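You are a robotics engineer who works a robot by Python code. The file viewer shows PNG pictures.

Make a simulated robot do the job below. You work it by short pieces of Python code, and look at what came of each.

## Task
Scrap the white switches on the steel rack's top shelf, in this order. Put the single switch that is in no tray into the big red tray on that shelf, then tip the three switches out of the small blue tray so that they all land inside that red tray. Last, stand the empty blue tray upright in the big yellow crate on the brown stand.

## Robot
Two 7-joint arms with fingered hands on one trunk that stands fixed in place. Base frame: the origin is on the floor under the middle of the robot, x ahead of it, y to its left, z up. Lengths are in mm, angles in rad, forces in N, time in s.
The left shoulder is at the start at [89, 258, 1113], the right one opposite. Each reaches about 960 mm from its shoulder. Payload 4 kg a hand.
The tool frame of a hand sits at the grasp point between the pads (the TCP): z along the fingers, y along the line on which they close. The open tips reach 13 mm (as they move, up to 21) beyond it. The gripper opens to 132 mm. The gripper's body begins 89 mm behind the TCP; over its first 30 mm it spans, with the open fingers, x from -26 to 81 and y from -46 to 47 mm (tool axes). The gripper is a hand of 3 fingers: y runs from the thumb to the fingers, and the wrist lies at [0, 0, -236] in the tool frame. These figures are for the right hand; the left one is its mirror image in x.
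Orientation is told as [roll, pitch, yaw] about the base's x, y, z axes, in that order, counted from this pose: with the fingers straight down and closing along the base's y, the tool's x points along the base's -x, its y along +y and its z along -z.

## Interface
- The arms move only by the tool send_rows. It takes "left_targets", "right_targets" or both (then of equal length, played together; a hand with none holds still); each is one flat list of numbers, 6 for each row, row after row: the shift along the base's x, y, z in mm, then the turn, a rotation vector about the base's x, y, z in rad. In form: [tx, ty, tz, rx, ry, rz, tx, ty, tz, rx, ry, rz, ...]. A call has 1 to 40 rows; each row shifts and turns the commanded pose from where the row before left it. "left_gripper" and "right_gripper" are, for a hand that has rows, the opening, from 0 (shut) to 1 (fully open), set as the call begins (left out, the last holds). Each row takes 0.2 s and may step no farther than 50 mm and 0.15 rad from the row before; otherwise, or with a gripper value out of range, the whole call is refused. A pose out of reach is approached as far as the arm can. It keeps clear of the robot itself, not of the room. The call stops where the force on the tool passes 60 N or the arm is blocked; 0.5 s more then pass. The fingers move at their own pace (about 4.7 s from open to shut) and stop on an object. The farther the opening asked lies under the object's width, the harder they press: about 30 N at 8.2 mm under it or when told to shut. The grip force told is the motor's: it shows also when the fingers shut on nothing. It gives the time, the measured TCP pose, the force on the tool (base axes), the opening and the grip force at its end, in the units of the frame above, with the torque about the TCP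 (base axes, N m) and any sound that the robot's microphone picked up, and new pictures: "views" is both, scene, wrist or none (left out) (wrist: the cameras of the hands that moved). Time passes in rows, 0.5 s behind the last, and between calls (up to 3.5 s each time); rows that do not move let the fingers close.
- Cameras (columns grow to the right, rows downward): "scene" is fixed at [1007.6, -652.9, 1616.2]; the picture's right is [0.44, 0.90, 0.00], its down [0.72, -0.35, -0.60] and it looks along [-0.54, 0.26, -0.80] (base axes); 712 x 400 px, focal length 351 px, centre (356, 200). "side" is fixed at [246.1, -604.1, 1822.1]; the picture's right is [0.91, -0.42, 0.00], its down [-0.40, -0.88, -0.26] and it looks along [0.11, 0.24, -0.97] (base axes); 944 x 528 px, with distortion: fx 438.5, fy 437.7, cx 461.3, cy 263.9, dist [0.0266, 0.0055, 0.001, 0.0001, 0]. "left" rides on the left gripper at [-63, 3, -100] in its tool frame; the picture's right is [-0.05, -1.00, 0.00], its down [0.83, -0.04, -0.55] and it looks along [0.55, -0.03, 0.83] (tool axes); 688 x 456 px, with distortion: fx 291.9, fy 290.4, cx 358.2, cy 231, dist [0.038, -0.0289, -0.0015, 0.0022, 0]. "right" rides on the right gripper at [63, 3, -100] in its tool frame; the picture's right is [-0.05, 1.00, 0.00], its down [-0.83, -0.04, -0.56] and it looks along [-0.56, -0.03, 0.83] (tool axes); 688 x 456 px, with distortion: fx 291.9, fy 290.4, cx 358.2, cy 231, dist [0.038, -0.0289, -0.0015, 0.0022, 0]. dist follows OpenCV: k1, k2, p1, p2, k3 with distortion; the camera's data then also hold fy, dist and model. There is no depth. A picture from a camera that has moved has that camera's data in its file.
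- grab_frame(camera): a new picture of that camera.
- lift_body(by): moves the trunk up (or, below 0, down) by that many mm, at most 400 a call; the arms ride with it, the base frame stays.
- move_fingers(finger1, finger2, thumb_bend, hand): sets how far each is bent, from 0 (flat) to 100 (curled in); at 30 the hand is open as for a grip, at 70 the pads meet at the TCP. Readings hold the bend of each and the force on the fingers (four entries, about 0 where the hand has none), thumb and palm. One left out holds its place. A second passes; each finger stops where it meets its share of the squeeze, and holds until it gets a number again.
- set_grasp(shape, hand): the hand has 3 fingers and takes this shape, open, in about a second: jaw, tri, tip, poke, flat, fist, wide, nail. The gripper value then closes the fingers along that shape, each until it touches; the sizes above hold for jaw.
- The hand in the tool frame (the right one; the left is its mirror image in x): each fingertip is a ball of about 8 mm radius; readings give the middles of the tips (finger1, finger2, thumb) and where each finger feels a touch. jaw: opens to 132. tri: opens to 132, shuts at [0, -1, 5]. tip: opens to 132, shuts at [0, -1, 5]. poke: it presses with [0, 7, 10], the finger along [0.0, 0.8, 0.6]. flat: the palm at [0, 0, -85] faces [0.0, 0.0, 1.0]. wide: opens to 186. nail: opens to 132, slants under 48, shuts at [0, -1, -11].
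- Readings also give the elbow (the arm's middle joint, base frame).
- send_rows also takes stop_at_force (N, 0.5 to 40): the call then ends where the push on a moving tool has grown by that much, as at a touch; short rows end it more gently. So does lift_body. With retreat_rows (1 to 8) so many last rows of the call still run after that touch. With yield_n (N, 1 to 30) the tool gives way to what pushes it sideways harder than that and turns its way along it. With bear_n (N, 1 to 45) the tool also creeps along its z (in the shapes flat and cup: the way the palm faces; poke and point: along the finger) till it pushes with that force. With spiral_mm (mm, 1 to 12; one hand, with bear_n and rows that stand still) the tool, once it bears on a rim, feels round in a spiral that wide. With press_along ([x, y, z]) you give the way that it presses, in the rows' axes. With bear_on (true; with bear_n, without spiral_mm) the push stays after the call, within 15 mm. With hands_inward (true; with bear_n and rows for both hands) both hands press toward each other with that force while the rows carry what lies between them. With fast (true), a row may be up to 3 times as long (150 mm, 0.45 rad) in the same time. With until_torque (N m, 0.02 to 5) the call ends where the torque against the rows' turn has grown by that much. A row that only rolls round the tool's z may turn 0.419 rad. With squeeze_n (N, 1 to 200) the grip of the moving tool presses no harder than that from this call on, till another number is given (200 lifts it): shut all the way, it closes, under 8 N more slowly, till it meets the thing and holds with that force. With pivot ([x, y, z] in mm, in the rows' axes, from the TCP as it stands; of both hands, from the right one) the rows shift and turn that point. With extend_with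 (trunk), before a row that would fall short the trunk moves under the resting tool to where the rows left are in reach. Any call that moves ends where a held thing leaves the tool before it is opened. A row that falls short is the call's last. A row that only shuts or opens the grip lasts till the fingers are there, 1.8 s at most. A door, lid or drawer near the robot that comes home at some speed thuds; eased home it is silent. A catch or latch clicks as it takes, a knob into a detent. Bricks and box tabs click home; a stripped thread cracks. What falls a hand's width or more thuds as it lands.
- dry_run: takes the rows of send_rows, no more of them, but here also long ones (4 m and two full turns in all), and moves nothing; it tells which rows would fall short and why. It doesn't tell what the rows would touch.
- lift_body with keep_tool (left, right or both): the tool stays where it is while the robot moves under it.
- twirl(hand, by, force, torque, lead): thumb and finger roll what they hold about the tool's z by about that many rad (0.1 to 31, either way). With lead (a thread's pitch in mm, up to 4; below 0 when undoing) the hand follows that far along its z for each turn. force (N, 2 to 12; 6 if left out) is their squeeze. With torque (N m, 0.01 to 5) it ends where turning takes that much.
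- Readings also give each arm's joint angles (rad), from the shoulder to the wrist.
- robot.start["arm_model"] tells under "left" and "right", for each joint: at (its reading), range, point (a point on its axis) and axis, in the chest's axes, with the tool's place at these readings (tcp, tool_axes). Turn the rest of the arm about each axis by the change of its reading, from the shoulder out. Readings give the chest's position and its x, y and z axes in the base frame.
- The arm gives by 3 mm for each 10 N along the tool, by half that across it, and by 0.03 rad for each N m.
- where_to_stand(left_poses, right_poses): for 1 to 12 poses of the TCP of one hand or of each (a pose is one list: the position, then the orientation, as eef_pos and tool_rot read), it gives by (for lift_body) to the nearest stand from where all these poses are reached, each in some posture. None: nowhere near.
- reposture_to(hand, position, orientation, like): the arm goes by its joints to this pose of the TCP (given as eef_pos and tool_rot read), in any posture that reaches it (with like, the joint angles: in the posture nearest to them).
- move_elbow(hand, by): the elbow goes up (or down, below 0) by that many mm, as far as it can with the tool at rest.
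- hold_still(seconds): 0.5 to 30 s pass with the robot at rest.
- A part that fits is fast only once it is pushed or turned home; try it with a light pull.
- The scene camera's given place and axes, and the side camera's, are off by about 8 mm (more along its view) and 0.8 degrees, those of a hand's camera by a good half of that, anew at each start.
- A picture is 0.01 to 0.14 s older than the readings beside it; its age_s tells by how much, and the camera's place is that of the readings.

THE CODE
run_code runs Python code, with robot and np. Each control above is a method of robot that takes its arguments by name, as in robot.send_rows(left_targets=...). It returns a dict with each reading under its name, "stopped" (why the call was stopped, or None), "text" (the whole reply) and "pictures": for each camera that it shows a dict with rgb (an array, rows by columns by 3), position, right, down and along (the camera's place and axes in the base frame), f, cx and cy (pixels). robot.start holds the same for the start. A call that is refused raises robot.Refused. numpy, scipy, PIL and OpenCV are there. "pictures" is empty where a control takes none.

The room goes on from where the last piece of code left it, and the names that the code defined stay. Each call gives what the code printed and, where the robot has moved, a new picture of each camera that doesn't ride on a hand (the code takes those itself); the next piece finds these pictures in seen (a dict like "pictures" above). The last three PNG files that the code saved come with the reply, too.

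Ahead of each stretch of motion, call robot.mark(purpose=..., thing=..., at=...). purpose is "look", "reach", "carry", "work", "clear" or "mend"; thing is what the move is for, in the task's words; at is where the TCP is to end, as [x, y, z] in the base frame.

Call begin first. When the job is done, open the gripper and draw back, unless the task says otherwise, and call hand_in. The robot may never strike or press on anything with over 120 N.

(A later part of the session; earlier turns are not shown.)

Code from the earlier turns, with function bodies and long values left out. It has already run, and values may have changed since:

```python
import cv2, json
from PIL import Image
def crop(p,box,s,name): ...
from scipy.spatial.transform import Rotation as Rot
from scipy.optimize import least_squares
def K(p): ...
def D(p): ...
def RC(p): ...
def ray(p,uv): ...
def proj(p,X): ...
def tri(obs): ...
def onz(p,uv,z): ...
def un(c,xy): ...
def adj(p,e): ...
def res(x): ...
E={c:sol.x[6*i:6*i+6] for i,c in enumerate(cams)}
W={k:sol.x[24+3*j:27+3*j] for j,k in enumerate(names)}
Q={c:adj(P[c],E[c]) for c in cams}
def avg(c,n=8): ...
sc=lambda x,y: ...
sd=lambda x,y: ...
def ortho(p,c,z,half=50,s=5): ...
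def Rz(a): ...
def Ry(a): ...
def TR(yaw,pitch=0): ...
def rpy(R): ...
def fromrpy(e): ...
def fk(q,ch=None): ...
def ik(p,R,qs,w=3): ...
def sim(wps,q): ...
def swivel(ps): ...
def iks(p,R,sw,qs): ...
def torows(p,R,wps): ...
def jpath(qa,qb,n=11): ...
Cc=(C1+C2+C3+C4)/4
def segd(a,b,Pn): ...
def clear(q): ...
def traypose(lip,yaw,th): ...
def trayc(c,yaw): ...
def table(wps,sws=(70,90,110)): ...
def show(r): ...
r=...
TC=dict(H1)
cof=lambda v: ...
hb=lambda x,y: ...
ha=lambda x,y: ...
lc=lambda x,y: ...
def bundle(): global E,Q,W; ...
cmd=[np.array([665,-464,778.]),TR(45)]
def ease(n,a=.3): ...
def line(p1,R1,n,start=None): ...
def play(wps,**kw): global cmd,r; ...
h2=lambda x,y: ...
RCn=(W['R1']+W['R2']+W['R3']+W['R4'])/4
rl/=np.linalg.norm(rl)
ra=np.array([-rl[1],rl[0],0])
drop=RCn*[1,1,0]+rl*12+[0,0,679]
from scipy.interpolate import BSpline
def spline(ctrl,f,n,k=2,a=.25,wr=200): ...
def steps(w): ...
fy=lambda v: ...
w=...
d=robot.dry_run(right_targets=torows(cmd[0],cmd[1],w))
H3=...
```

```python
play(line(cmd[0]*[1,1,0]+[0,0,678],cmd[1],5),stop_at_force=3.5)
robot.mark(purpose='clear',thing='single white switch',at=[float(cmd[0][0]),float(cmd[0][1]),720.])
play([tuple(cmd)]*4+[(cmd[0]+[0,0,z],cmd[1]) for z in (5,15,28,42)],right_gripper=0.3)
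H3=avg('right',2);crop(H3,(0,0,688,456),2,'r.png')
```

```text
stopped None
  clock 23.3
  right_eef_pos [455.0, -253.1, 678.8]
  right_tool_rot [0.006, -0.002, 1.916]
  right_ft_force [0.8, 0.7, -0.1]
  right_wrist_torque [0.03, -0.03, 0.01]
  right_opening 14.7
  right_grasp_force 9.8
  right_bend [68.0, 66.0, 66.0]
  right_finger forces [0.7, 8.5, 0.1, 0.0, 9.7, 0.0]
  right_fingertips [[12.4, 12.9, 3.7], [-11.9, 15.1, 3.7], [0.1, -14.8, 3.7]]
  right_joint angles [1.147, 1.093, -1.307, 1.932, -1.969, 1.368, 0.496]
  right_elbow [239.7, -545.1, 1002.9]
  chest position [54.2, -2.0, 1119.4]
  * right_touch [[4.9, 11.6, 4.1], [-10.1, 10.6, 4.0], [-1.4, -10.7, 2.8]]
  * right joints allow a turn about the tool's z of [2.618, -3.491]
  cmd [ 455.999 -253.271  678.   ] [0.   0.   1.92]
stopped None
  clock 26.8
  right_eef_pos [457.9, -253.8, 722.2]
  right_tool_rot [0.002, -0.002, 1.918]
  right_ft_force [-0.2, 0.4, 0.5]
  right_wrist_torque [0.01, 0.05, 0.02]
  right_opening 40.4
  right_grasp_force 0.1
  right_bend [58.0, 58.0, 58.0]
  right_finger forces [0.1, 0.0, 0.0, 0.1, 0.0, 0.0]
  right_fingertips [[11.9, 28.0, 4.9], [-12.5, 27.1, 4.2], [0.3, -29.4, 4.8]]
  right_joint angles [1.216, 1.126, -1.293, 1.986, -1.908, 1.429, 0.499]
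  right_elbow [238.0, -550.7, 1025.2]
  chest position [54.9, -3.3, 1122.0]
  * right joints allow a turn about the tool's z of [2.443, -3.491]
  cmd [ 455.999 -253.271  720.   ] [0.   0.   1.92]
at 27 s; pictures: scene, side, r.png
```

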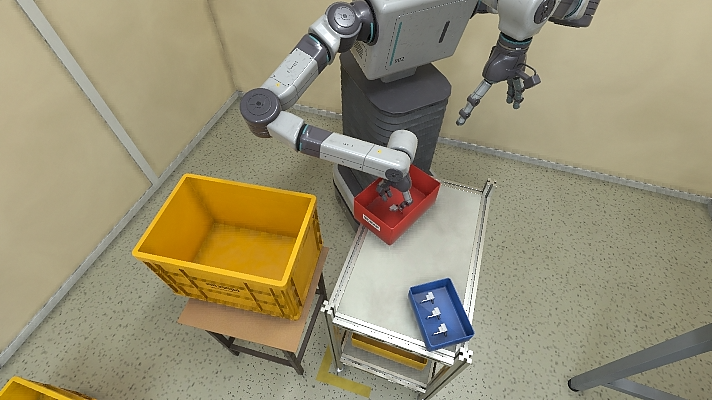

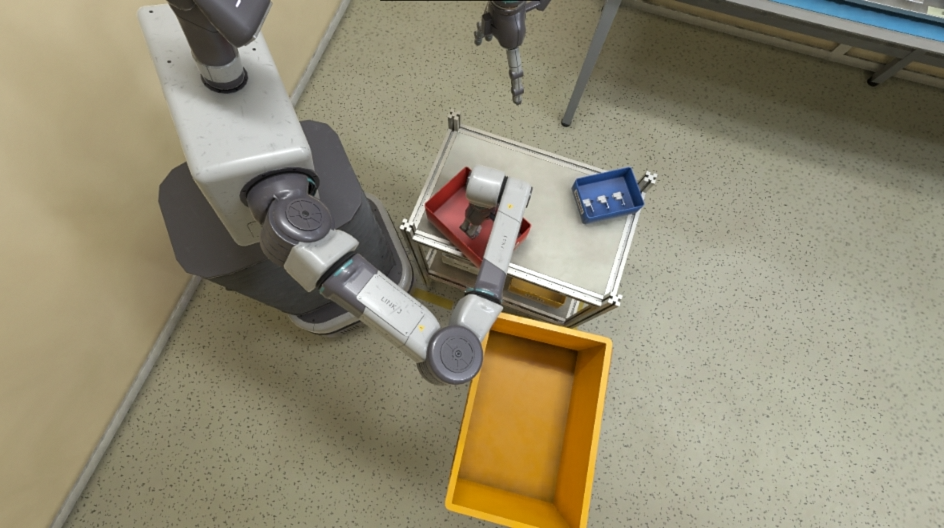

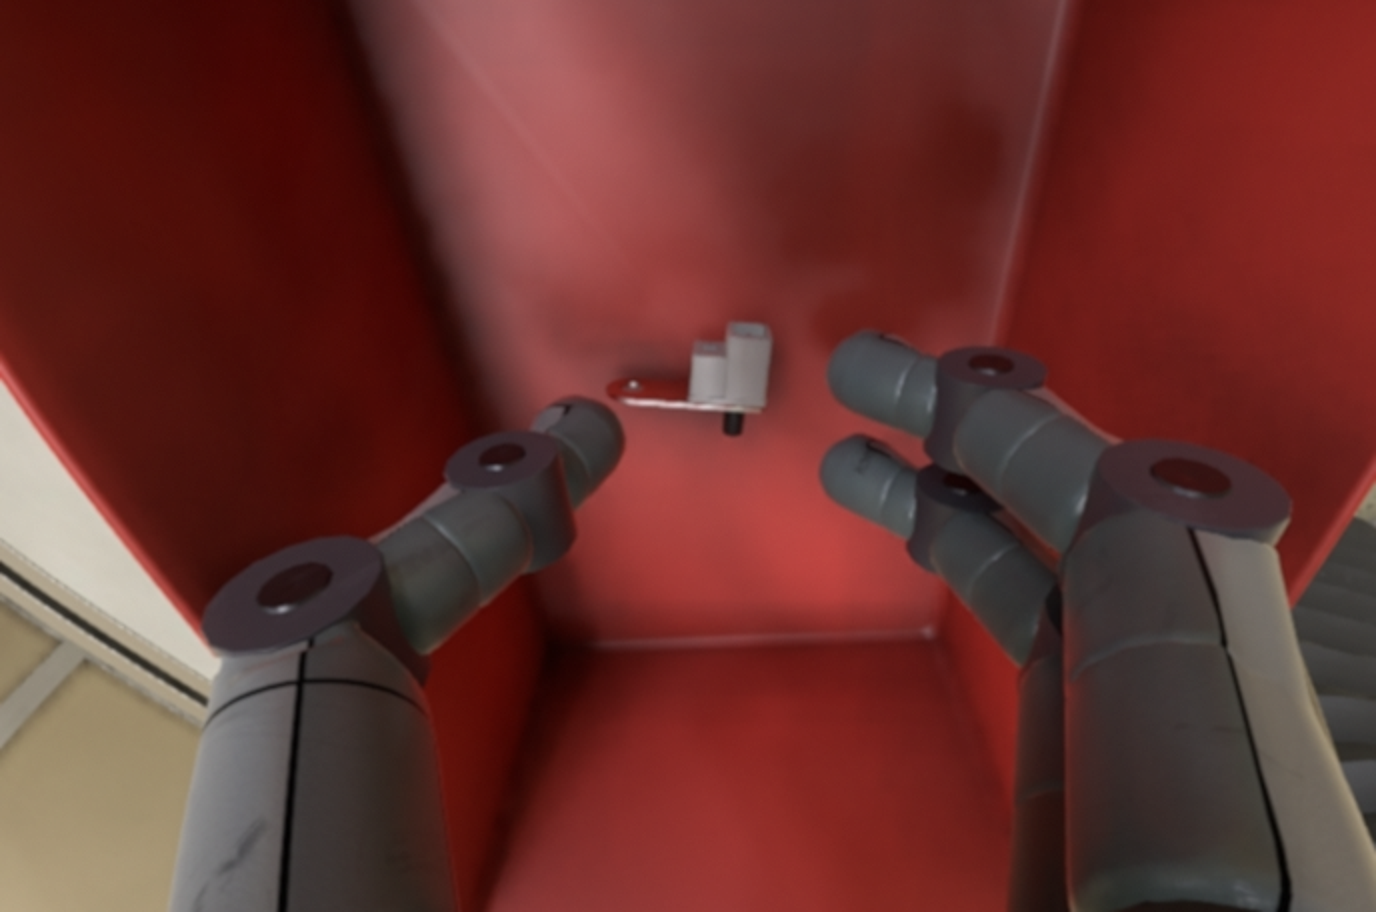

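```python
ph=28;G=np.array([-100,57.5,-24.]);yb=-10.9
gp=np.array([804.7,-254.7,691.5]);lip0=gp-Rz(yb)@G;print(lip0)
gR=traypose(lip0,yb,0)[1];pre=gp-65*gR[:,2];print(pre)
fyp=lambda v:(v[:3],Rz(yb)@Ry(-v[4])@TR(v[3]-yb))
w=spline([[*cmd[0],110,0],[cmd[0][0],cmd[0][1],815,110,0],[620,-245,815,150,16],[*(gp-115*gR[:,2]),180+yb,ph],[*pre,180+yb,ph]],fyp,20)
print(steps(w),np.abs(w[-1][1]-gR).max());print(np.array([x[0] for x in w]).round().T)
L=RCn*[1,1,0]-35*rl
cc=Cc*[1,1,0]
rest=[(gp,gR),traypose(lip0+[-15,0,130],yb,0),traypose((640,-290,845),-40,12),traypose(L+[10,-15,815],-62,50),traypose(L+[0,0,778],-70,90),traypose(L+[0,0,772],-70,115),traypose(L+[0,0,790],-70,130),traypose(L+[0,0,830],-70,145),
 traypose(L+[0,-60,830],-75,90),traypose((400,-560,860),-95,30),trayc(cc+[0,0,860],-125),trayc(cc+[0,0,564],-125)]
d=robot.dry_run(right_targets=torows(cmd[0],cmd[1],w+rest));print(d['text']);print(d.keys())
```

```text
[ 892.023 -330.072  715.5  ]
[ 774.735 -248.93   748.892]
(np.float64(27.673438118002366), np.float64(0.10613331082185701)) 0.0
[[ 456.  456.  458.  464.  476.  496.  519.  542.  566.  590.  614.  639.  665.  692.  718.  742.  758.  768.  773.  775.]
 [-253. -253. -253. -253. -252. -251. -250. -249. -248. -247. -246. -245. -245. -245. -245. -246. -247. -248. -249. -249.]
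 [ 723.  733.  748.  769.  791.  807.  814.  815.  815.  814.  812.  810.  807.  803.  796.  784.  771.  760.  752.  749.]]
right hand would fall short: row 23, 24, 25, 26, 27, 28, 29, 30, 31, 32 (row 23: the arm would meet the other arm; short by 72.0 mm and 0.192 rad; another posture of the arm reaches the last pose; with extend_with the robot looks for a place from which the rows are in reach)
right fingertips at the last pose, as now bent (base frame): [[381.0, -752.0, 541.0], [394.0, -735.0, 530.0], [434.0, -776.0, 536.0]]
dict_keys(['stopped', 'text', 'right hand would fall short', 'right fingertips at the last pose, as now bent (base frame)', 'pictures'])
at 27 s; pictures: scene, side
```

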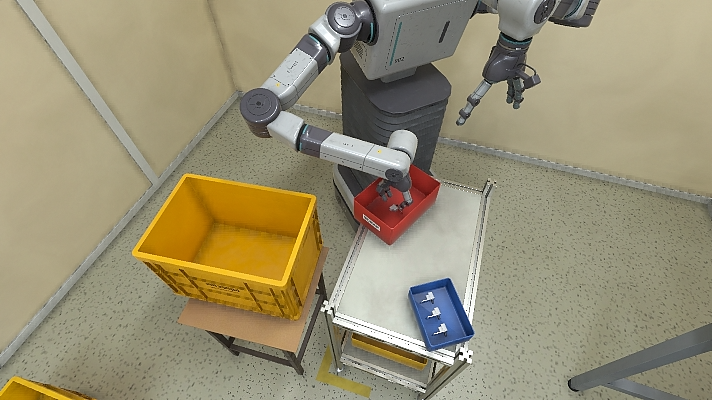

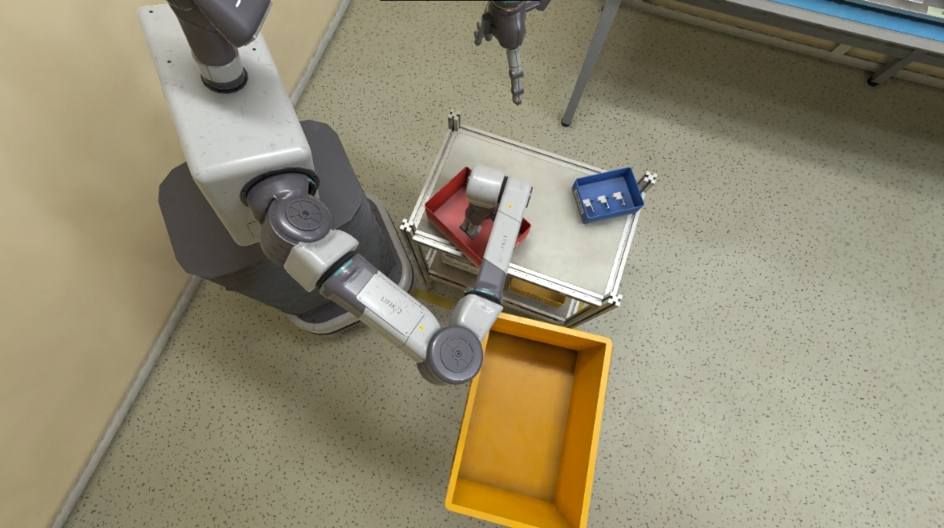

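```python
LT=np.array([[557,-174,1093],[557,-165,1120],[557,-150,1150],[557,-140,1190],[569,-24,1093],[630,-96,1190.]])
def lclear(ws): return np.array([np.linalg.norm(LT-(p-236*R[:,2]),axis=1).min() for p,R in ws]).round()
w=spline([[*cmd[0],110,0],[cmd[0][0]+3,cmd[0][1]-8,810,110,0],[620,-290,805,150,16],[*(gp-112*gR[:,2]+[0,-8,0]),180+yb,ph],[*pre,180+yb,ph]],fyp,20)
print(steps(w),lclear(w));print(np.array([x[0] for x in w]).round().T)
ft=lambda v:traypose(v[:3],v[3],v[4])
w2=spline([[*lip0,yb,0],[*(lip0+[-5,0,125]),yb,0],[700,-395,845,-22,8],[500,-320,835,-48,40],[*(L+[3,-8,790]),-66,78],[*(L+[0,0,775]),-70,100]],ft,14)
print(lclear(w2))
rest=[(gp,gR)]+w2+[traypose(L+[0,0,772],-70,115),traypose(L+[0,0,790],-70,130),traypose(L+[0,0,830],-70,145),
 traypose(L+[0,-90,830],-75,90),traypose((400,-560,860),-95,30),trayc(cc+[0,0,860],-125),trayc(cc+[0,0,564],-125)]
d=robot.dry_run(right_targets=torows(cmd[0],cmd[1],w[1::2]+rest));print(d['text'])
```

```text
(np.float64(27.579280486136916), np.float64(0.10539657247278006)) [186. 179. 169. 155. 141. 130. 123. 119. 116. 115. 114. 114. 116. 120. 129. 143. 158. 171. 179. 182.]
[[ 456.  457.  459.  466.  479.  500.  522.  545.  568.  591.  616.  641.  666.  692.  718.  741.  758.  768.  773.  775.]
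 [-254. -254. -256. -259. -263. -268. -272. -277. -280. -282. -282. -280. -276. -270. -263. -257. -253. -250. -249. -249.]
 [ 723.  732.  748.  768.  788.  801.  807.  807.  806.  805.  804.  802.  800.  797.  792.  782.  771.  759.  752.  749.]]
[237. 214. 174. 126. 100.  84.  73.  73.  83. 105. 158. 214. 251. 263.]
every row is in reach
right fingertips at the last pose, as now bent (base frame): [[381.0, -752.0, 541.0], [394.0, -735.0, 530.0], [434.0, -776.0, 536.0]]
at 27 s; pictures: scene, side
```

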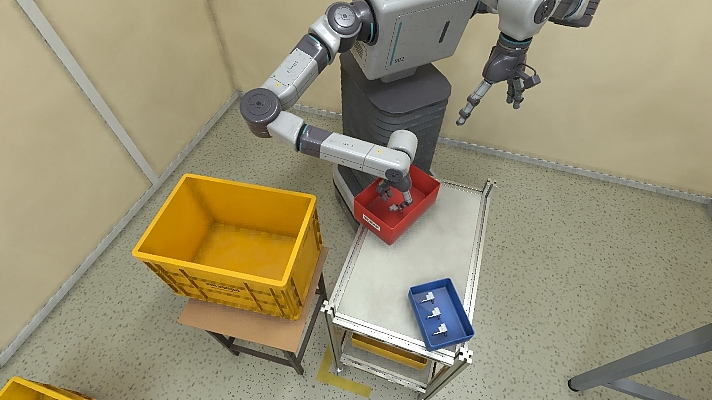

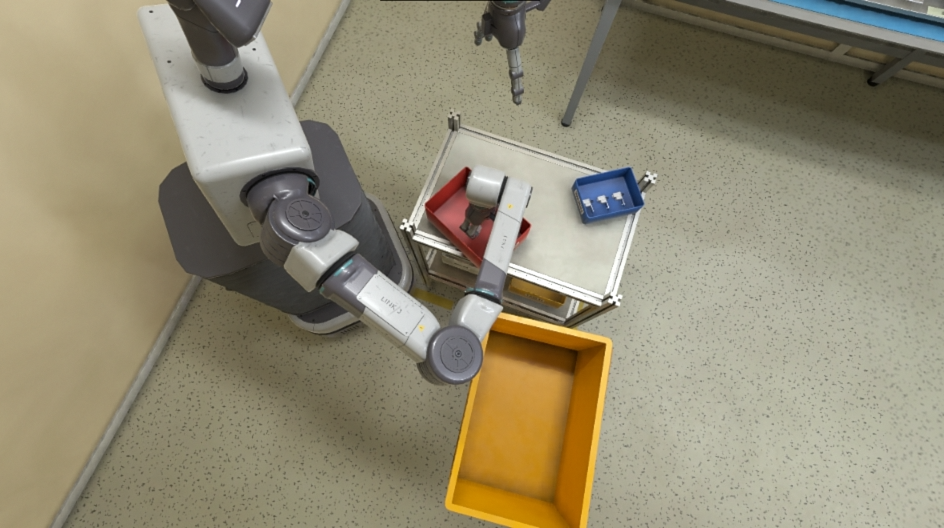

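```python
robot.mark(purpose='reach',thing='small blue tray',at=[float(x) for x in gp])
play(w)
H4=avg('right',4);q4=adj(H4,E['right'])
def draw(p,polys,s=2,name='r.png'):
    im=cv2.resize(p['rgb'],None,fx=s,fy=s,interpolation=cv2.INTER_CUBIC)
    for poly in polys:
        for a,b in zip(poly,poly[1:]):
            X=np.linspace(a,b,15);X=X[((X-p['position'])@p['along'])>20]
            if len(X):
                for u in proj(p,X):
                    if np.abs(u).max()<3000: cv2.circle(im,tuple(((u+.5)*s).astype(int)),1,(0,255,0),-1)
    Image.fromarray(im).save(name)
draw(q4,[[W[k] for k in('B1','B2','B3','B4','B1')],[W[k] for k in('R1','R2','R3','R4','R1')]])
```

```text
stopped None
  clock 31.4
  right_eef_pos [775.3, -249.9, 749.9]
  right_tool_rot [-0.001, 0.486, 2.952]
  right_ft_force [1.4, -0.2, -0.3]
  right_wrist_torque [0.04, 0.0, 0.02]
  right_opening 40.4
  right_grasp_force 0.1
  right_bend [58.0, 58.0, 58.0]
  right_finger forces [0.0, 0.1, 0.0, 0.0, 0.1, 0.0]
  right_fingertips [[11.9, 28.0, 4.9], [-12.5, 27.1, 4.2], [0.3, -29.4, 4.8]]
  right_joint angles [1.447, 0.661, -1.306, 1.225, -2.199, 1.147, -0.761]
  right_elbow [360.2, -443.7, 1017.5]
  chest position [57.3, -2.1, 1122.3]
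  * right joints allow a turn about the tool's z of [4.189, -2.269]
  cmd [ 774.735 -248.93   748.892] [0.    0.489 2.951]
at 31 s; pictures: scene, side, r.png
```

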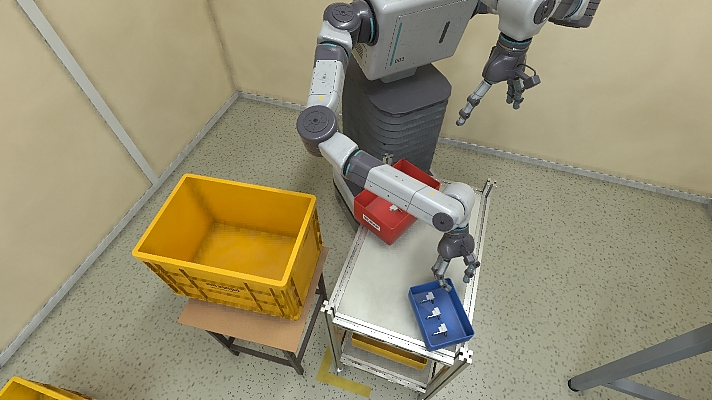

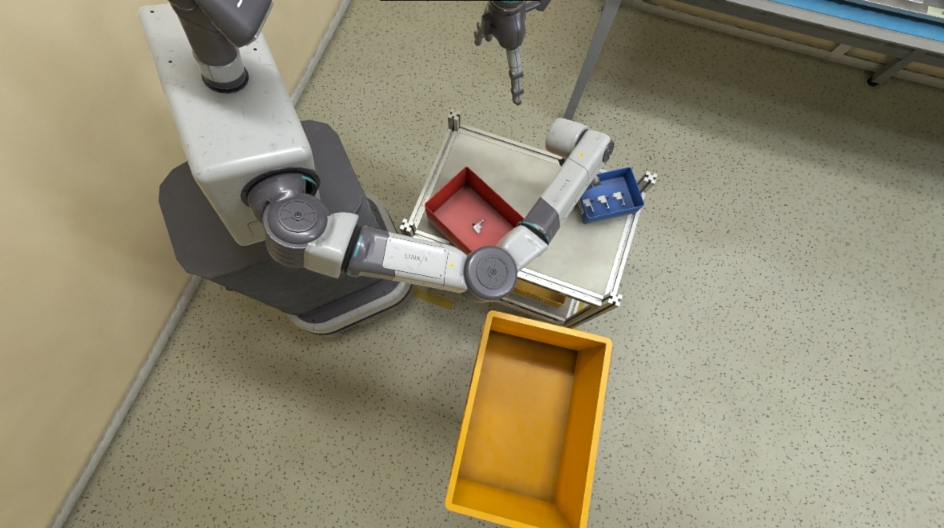

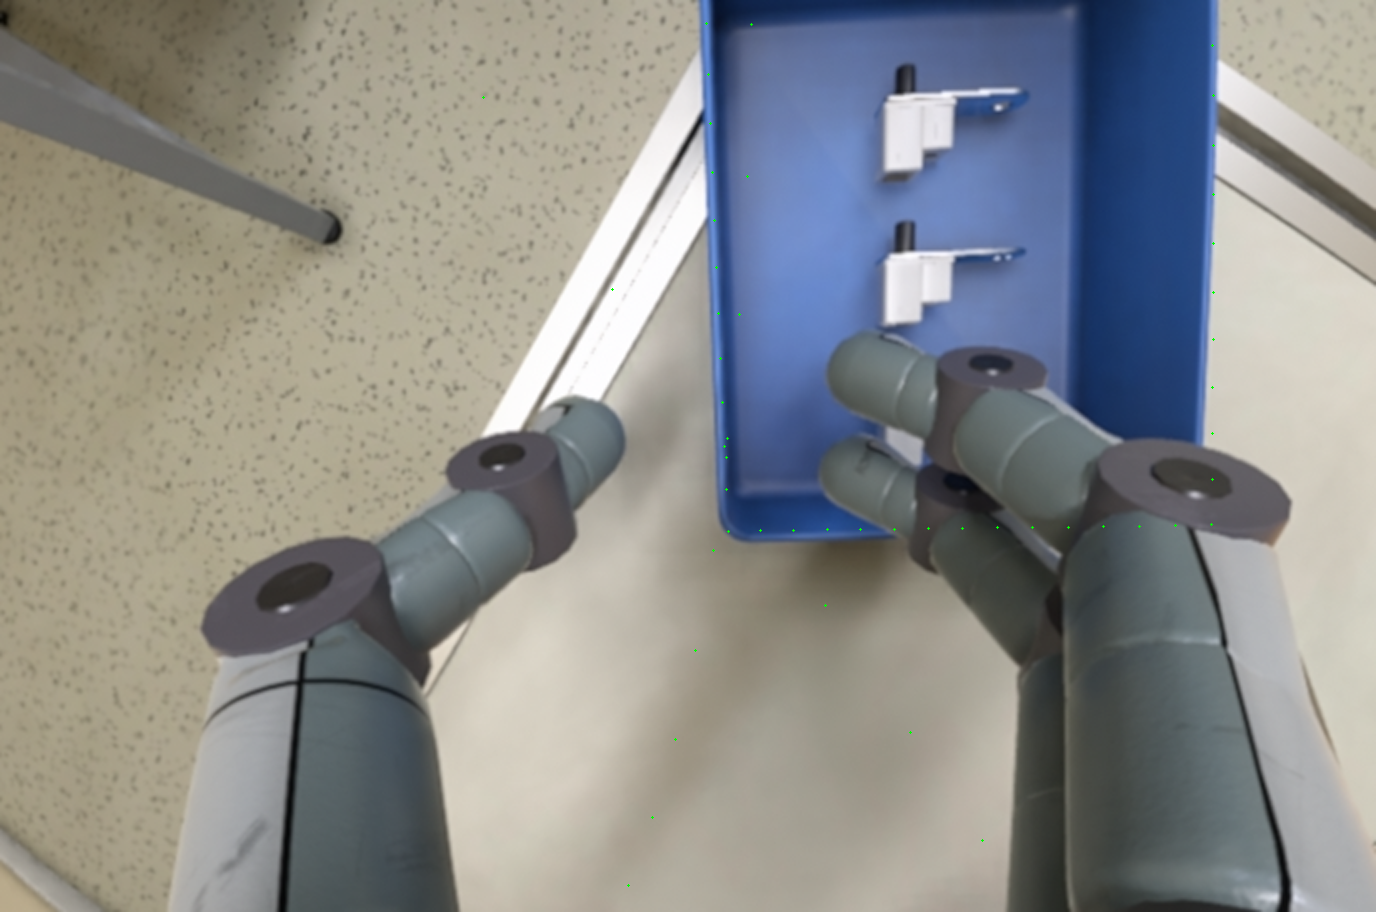

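```python
play(line(gp+[0,0.3,-0.5],gR,7),right_gripper=0.15,squeeze_n=200)
if not r['stopped']:
    play([tuple(cmd)]*5,right_gripper=0,squeeze_n=35)
H5=avg('right',4);draw(adj(H5,E['right']),[[W[k] for k in('B1','B2','B3','B4','B1')]])
```

```text
stopped None
  clock 33.7
  right_eef_pos [803.9, -253.0, 689.8]
  right_tool_rot [-0.003, 0.486, 2.952]
  right_ft_force [-0.2, 0.4, 0.4]
  right_wrist_torque [0.0, 0.0, -0.01]
  right_opening 19.6
  right_grasp_force 0.1
  right_bend [64.0, 64.0, 64.0]
  right_finger forces [0.0, 0.0, 0.0, 0.1, 0.0, 0.1]
  right_fingertips [[12.0, 18.0, 5.0], [-11.6, 17.9, 5.0], [0.6, -18.7, 4.0]]
  right_joint angles [1.393, 0.543, -1.309, 0.981, -2.21, 1.012, -0.846]
  right_elbow [370.8, -406.8, 994.6]
  chest position [57.5, -2.0, 1122.3]
  * right joints allow a turn about the tool's z of [4.189, -2.094]
  cmd [ 804.7 -254.4  691. ] [0.    0.489 2.951]
stopped None
  clock 35.9
  right_eef_pos [804.0, -253.1, 689.8]
  right_tool_rot [-0.001, 0.486, 2.952]
  right_ft_force [-0.8, 0.7, -0.1]
  right_wrist_torque [0.0, 0.03, 0.01]
  right_opening 0.2
  right_grasp_force 30.5
  right_bend [70.0, 71.0, 70.0]
  right_finger forces [14.3, 14.4, 0.0, 0.0, 28.6, 0.0]
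  right_fingertips [[11.9, 6.9, 5.1], [-11.9, 7.0, 5.0], [-0.5, -5.9, 2.8]]
  right_joint angles [1.393, 0.543, -1.311, 0.981, -2.21, 1.014, -0.846]
  right_elbow [370.8, -408.4, 996.6]
  chest position [57.5, -2.0, 1122.3]
  * left_mean force [0.01, -0.04, 0.0]
  * right_mean force [0.1, -0.01, 0.12]
  * right_touch [[11.9, 2.3, 5.5], [-10.6, 1.4, 4.8], [0.2, -0.9, 2.9]]
  * right joints allow a turn about the tool's z of [4.189, -2.094]
  cmd [ 804.7 -254.4  691. ] [0.    0.489 2.951]
at 36 s; pictures: scene, side, r.png
```

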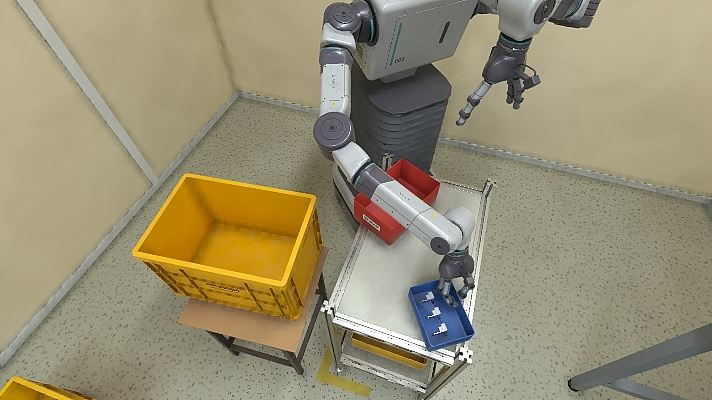

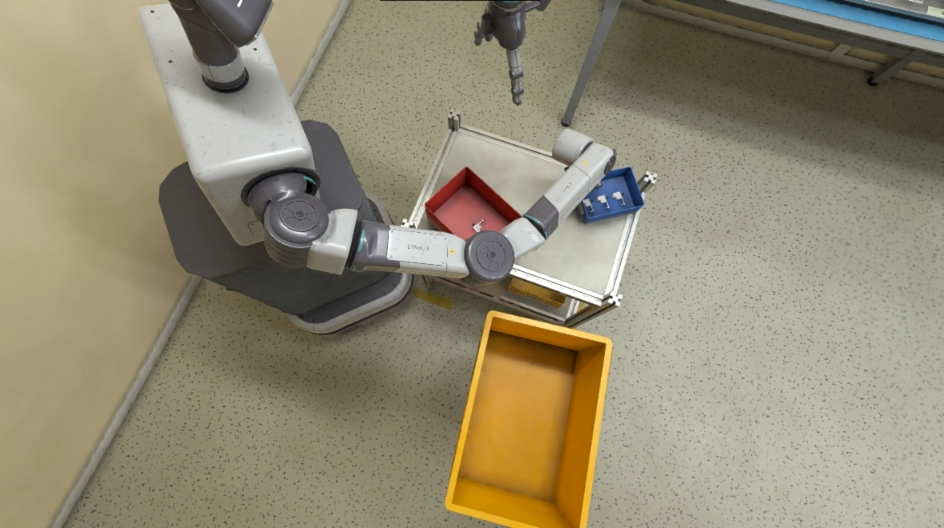

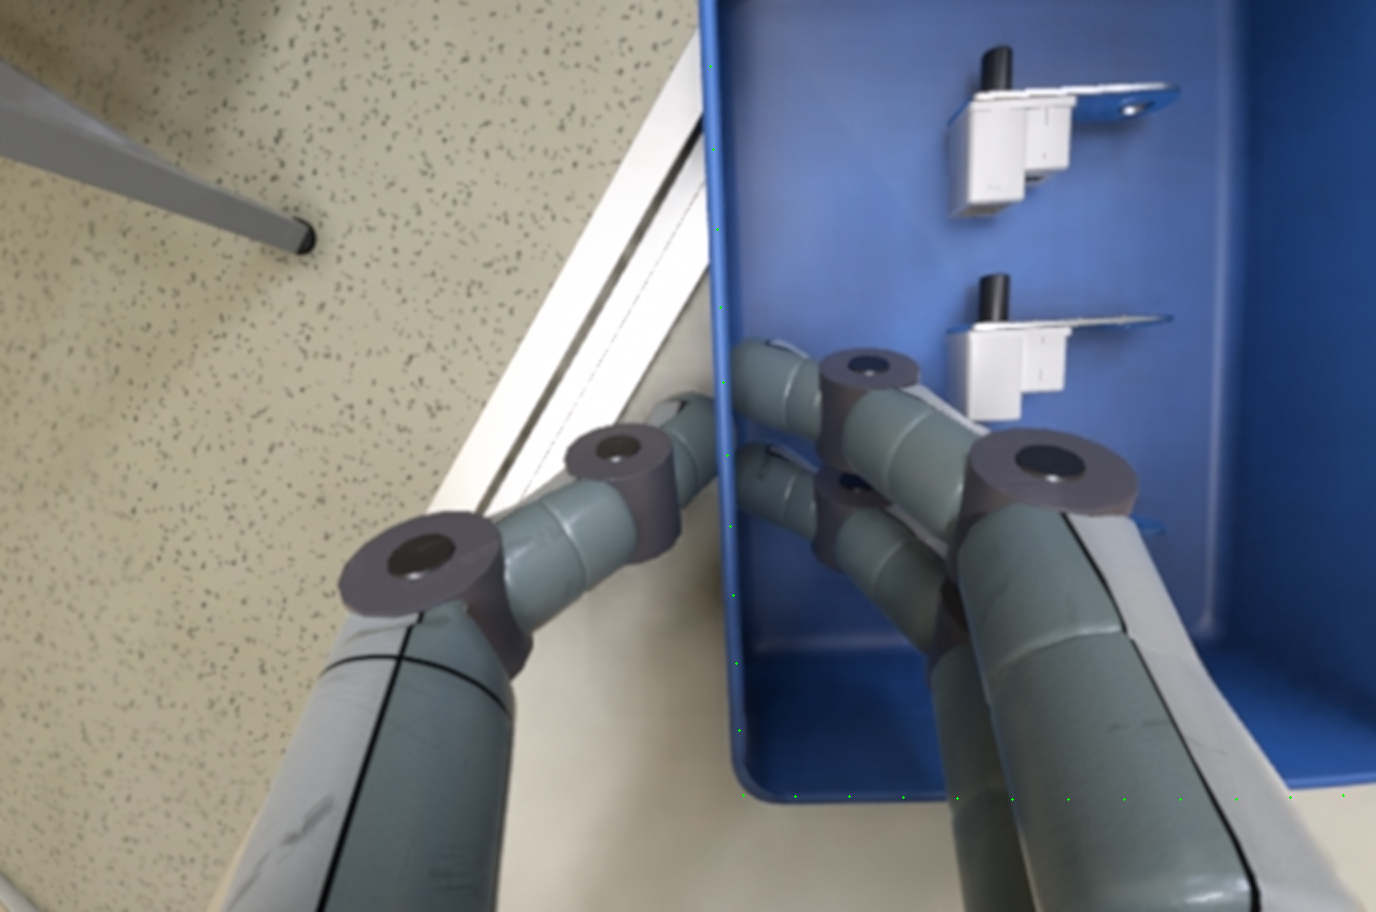

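```python
robot.mark(purpose='carry',thing='small blue tray',at=[float(x) for x in traypose(L+[0,0,780],-70,80)[0]])
play(line(cmd[0]+[-8,0,50],gR,8))
H6=avg('right',4);crop(H6,(0,0,688,456),2,'r.png')
S6=avg('scene',3);crop(S6,(370,200,520,370),6,'a.png')
```

```text
stopped None
  clock 37.9
  right_eef_pos [798.6, -254.2, 740.0]
  right_tool_rot [-0.006, 0.486, 2.95]
  right_ft_force [0.4, -0.5, -1.0]
  right_wrist_torque [0.08, 0.0, -0.01]
  right_opening 0.2
  right_grasp_force 29.6
  right_bend [69.0, 70.0, 73.0]
  right_finger forces [16.3, 15.0, 0.1, 0.0, 30.7, 0.0]
  right_fingertips [[12.1, 9.1, 5.9], [-12.2, 8.1, 4.5], [0.2, -5.0, 2.3]]
  right_joint angles [1.445, 0.606, -1.299, 1.101, -2.187, 1.107, -0.824]
  right_elbow [369.6, -429.1, 1014.2]
  chest position [57.7, -2.1, 1122.3]
  * right_touch [[12.0, 3.9, 4.0], [-10.4, 2.9, 4.4], [0.4, -1.3, 3.6]]
  * right joints allow a turn about the tool's z of [4.189, -2.269]
  cmd [ 796.7 -254.4  741. ] [0.    0.489 2.951]
at 38 s; pictures: scene, side, r.png, a.png
```

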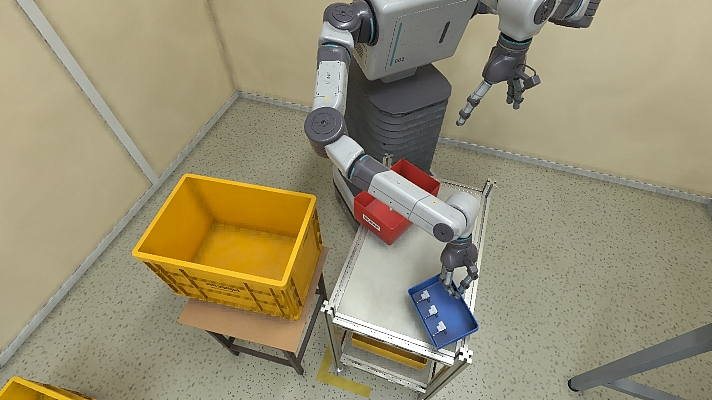

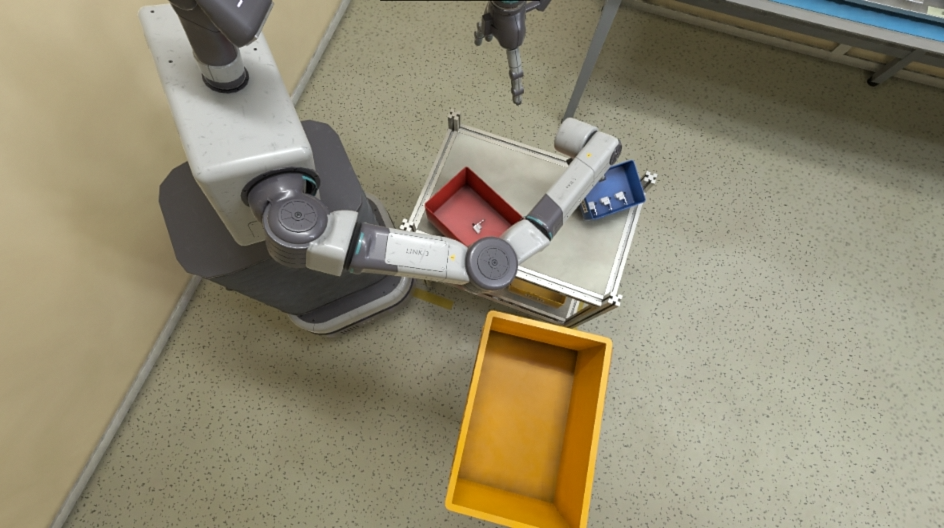

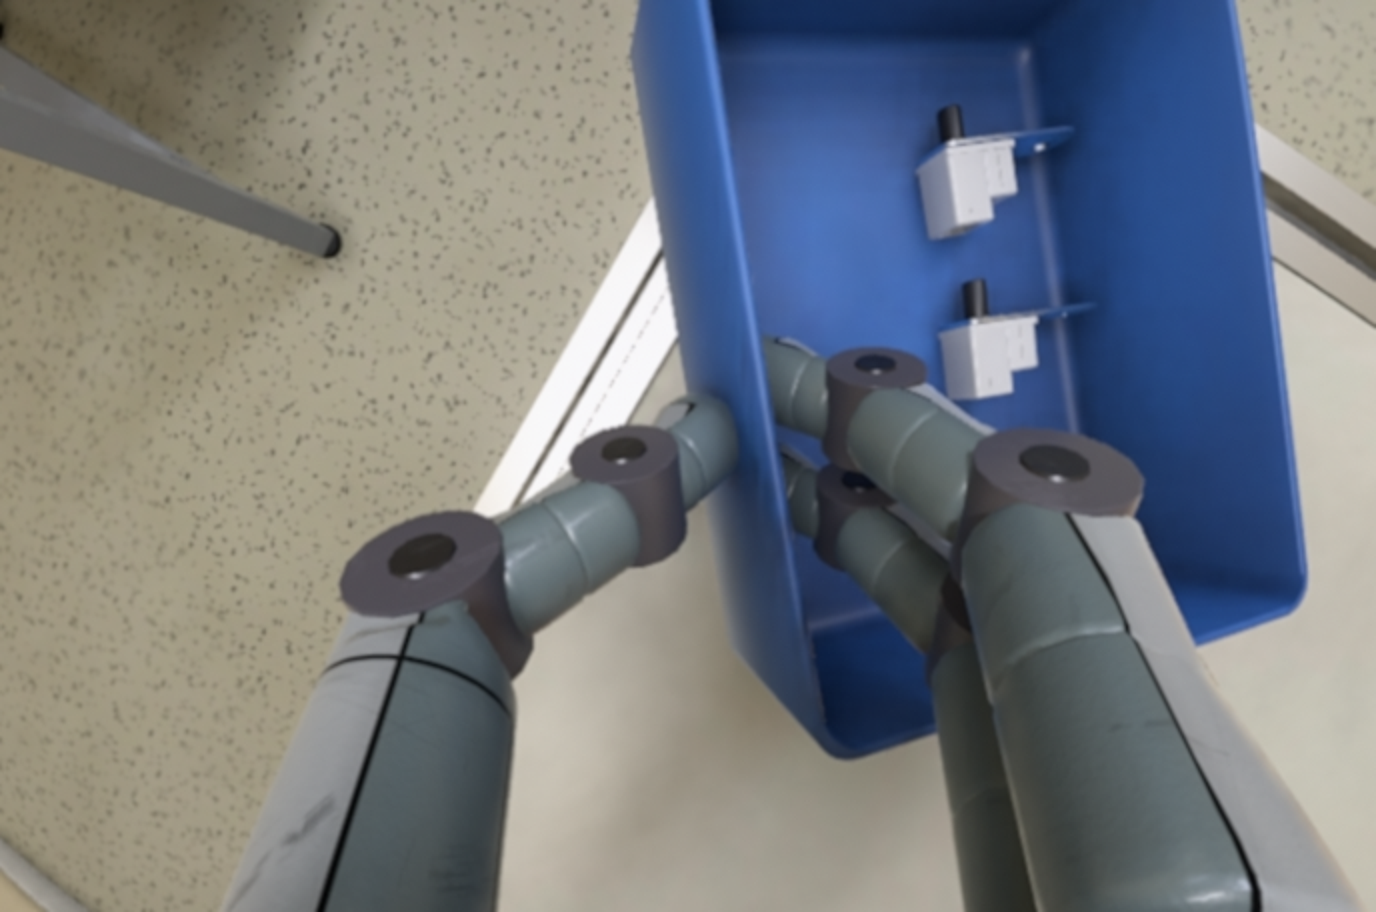

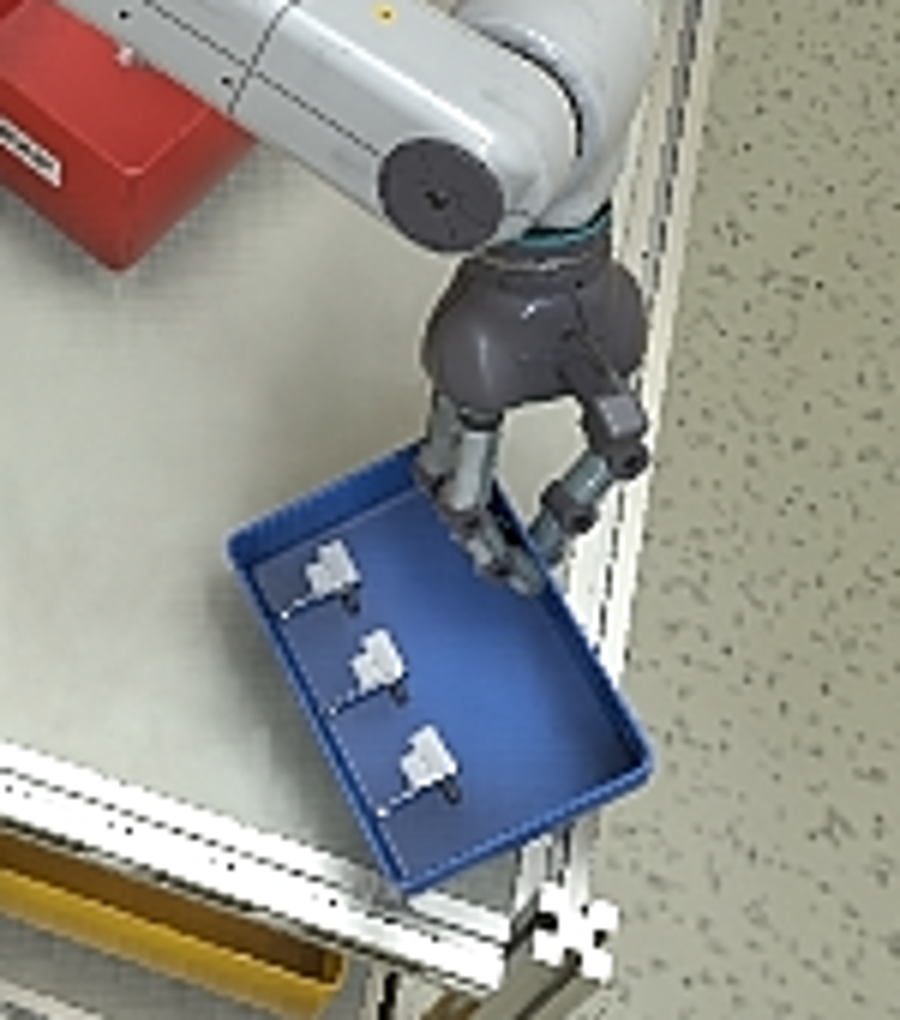

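```python
Bc=np.array([814.4,-315.6,715.7])
TM={'B1':[-78,-58,0],'B2':[-78,58,0],'B3':[78,58,0],'B4':[78,-58,0],'b1':[-76,-56,-55],'b2':[-76,56,-55],'b3':[76,56,-55],'b4':[76,-56,-55],'f4':[75,-55,-53],'f3':[75,55,-53],'f1':[-75,-55,-53],'f2':[-75,55,-53]}
TM={k:np.array(v,float) for k,v in TM.items()}
for k in('B1','B2','B3','B4','B1b'): print(k,(W[k]-Bc)@Rz(yb))
def toolof(H):
    R=RC(H)@RC(TC).T;return H['position']-R@TC['position'],R
def fit(ob,p0,Rg):
    def f(x):
        R=Rot.from_rotvec(x[3:]).as_matrix()@Rg
        return np.concatenate([(proj(p,p0+x[:3]+R@TM[k])[0]-uv)/s for p,k,uv,s in ob])
    s=least_squares(f,np.zeros(6),x_scale=[1,1,1,.01,.01,.01]);print('res',s.fun.round(1))
    return p0+s.x[:3],Rot.from_rotvec(s.x[3:]).as_matrix()@Rg
def polys(p,R): return [[p+R@TM[k] for k in ks] for ks in (['B1','B2','B3','B4','B1'],['b1','b2','b3','b4','b1'],['B1','b1'],['B2','b2'],['B3','b3'],['B4','b4'])]
s6=lambda x,y:np.array((370+x/6-.5,200+y/6-.5));hh=lambda x,y:np.array((x/2-.5,y/2-.5))
q6=adj(H6,E['right'])
tp,tR=fit([(Q['scene'],'B1',s6(231,545),.5),(Q['scene'],'B4',s6(406,890),.5),(Q['scene'],'B3',s6(650,771),.5),(q6,'B2',hh(838,752),2),(q6,'B1',hh(1299,601),2),(q6,'f4',hh(1033,38),3),(q6,'b2',hh(735,648),3),(q6,'b3',hh(634,45),3)],Bc,Rz(yb))
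print(tp,Rot.from_matrix(tR).as_euler('xyz',degrees=True));print({k:(tp+tR@v).round(1).tolist() for k,v in TM.items()})
pt,Rt=toolof(H6);inH=((tp-pt)@Rt,Rt.T@tR);inH0=((Bc-gp)@gR,gR.T@Rz(yb))
print('turn in tool axes',Rot.from_matrix(inH[1]@inH0[1].T).as_rotvec(degrees=True),'tcp in tray',(pt-tp)@tR,(gp-Bc)@Rz(yb))
draw(q6,polys(tp,tR))
h=robot.hold_still(seconds=1);show(h)
H7=avg('right',4);draw(adj(H7,E['right']),polys(tp,tR),name='b.png')
```

```text
B1 [-79.041 -59.551   1.862]
B2 [-76.545  58.066  -0.369]
B3 [77.942 57.97   0.054]
B4 [ 77.649 -56.664  -0.391]
B1b [-75.298 -54.186 -54.312]
res [-1.9  0.2 -3.   1.1  2.1 -1.5 -1.9  1.1  0.8 -1.2 -2.1  0.7  0.8 -1.3  0.8 -0.9]
[ 816.161 -319.399  738.704] [18.195  1.642 -4.073]
{'B1': [734.0, -368.8, 722.8], 'B2': [742.8, -258.9, 759.0], 'B3': [898.4, -270.0, 754.6], 'B4': [889.5, -379.9, 718.4], 'b1': [735.8, -349.8, 671.2], 'b2': [744.4, -243.7, 706.1], 'b3': [895.9, -254.5, 701.8], 'b4': [887.4, -360.6, 666.8], 'f4': [886.5, -360.2, 669.1], 'f3': [894.9, -256.0, 703.4], 'f1': [736.9, -349.5, 673.4], 'f2': [745.3, -245.4, 707.7]}
turn in tool axes [18.709 -2.528  2.485] tcp in tray [-23.275  61.639 -19.825] [-21.041  57.967 -24.2  ]
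stopped None
  clock 38.9
  right_eef_pos [798.0, -253.2, 738.4]
  right_tool_rot [-0.006, 0.486, 2.95]
  right_ft_force [-0.4, -0.5, -1.3]
  right_wrist_torque [0.06, 0.06, 0.02]
  right_opening 0.2
  right_grasp_force 30.5
  right_bend [69.0, 70.0, 72.0]
  right_finger forces [15.4, 14.2, 0.0, 0.0, 29.1, 0.1]
  right_fingertips [[12.1, 9.1, 5.9], [-12.2, 8.1, 4.5], [0.2, -5.2, 3.3]]
  right_joint angles [1.445, 0.606, -1.299, 1.103, -2.189, 1.107, -0.822]
  right_elbow [367.4, -424.9, 1015.5]
  chest position [57.7, -2.1, 1122.3]
  * left_mean force [-0.09, -0.15, -0.34]
  * right_mean force [-0.2, -0.02, -1.31]
  * right_touch [[11.7, 4.0, 4.5], [-10.8, 2.9, 4.0], [-0.2, -0.3, 3.9]]
at 39 s; pictures: scene, side, r.png, b.png
```

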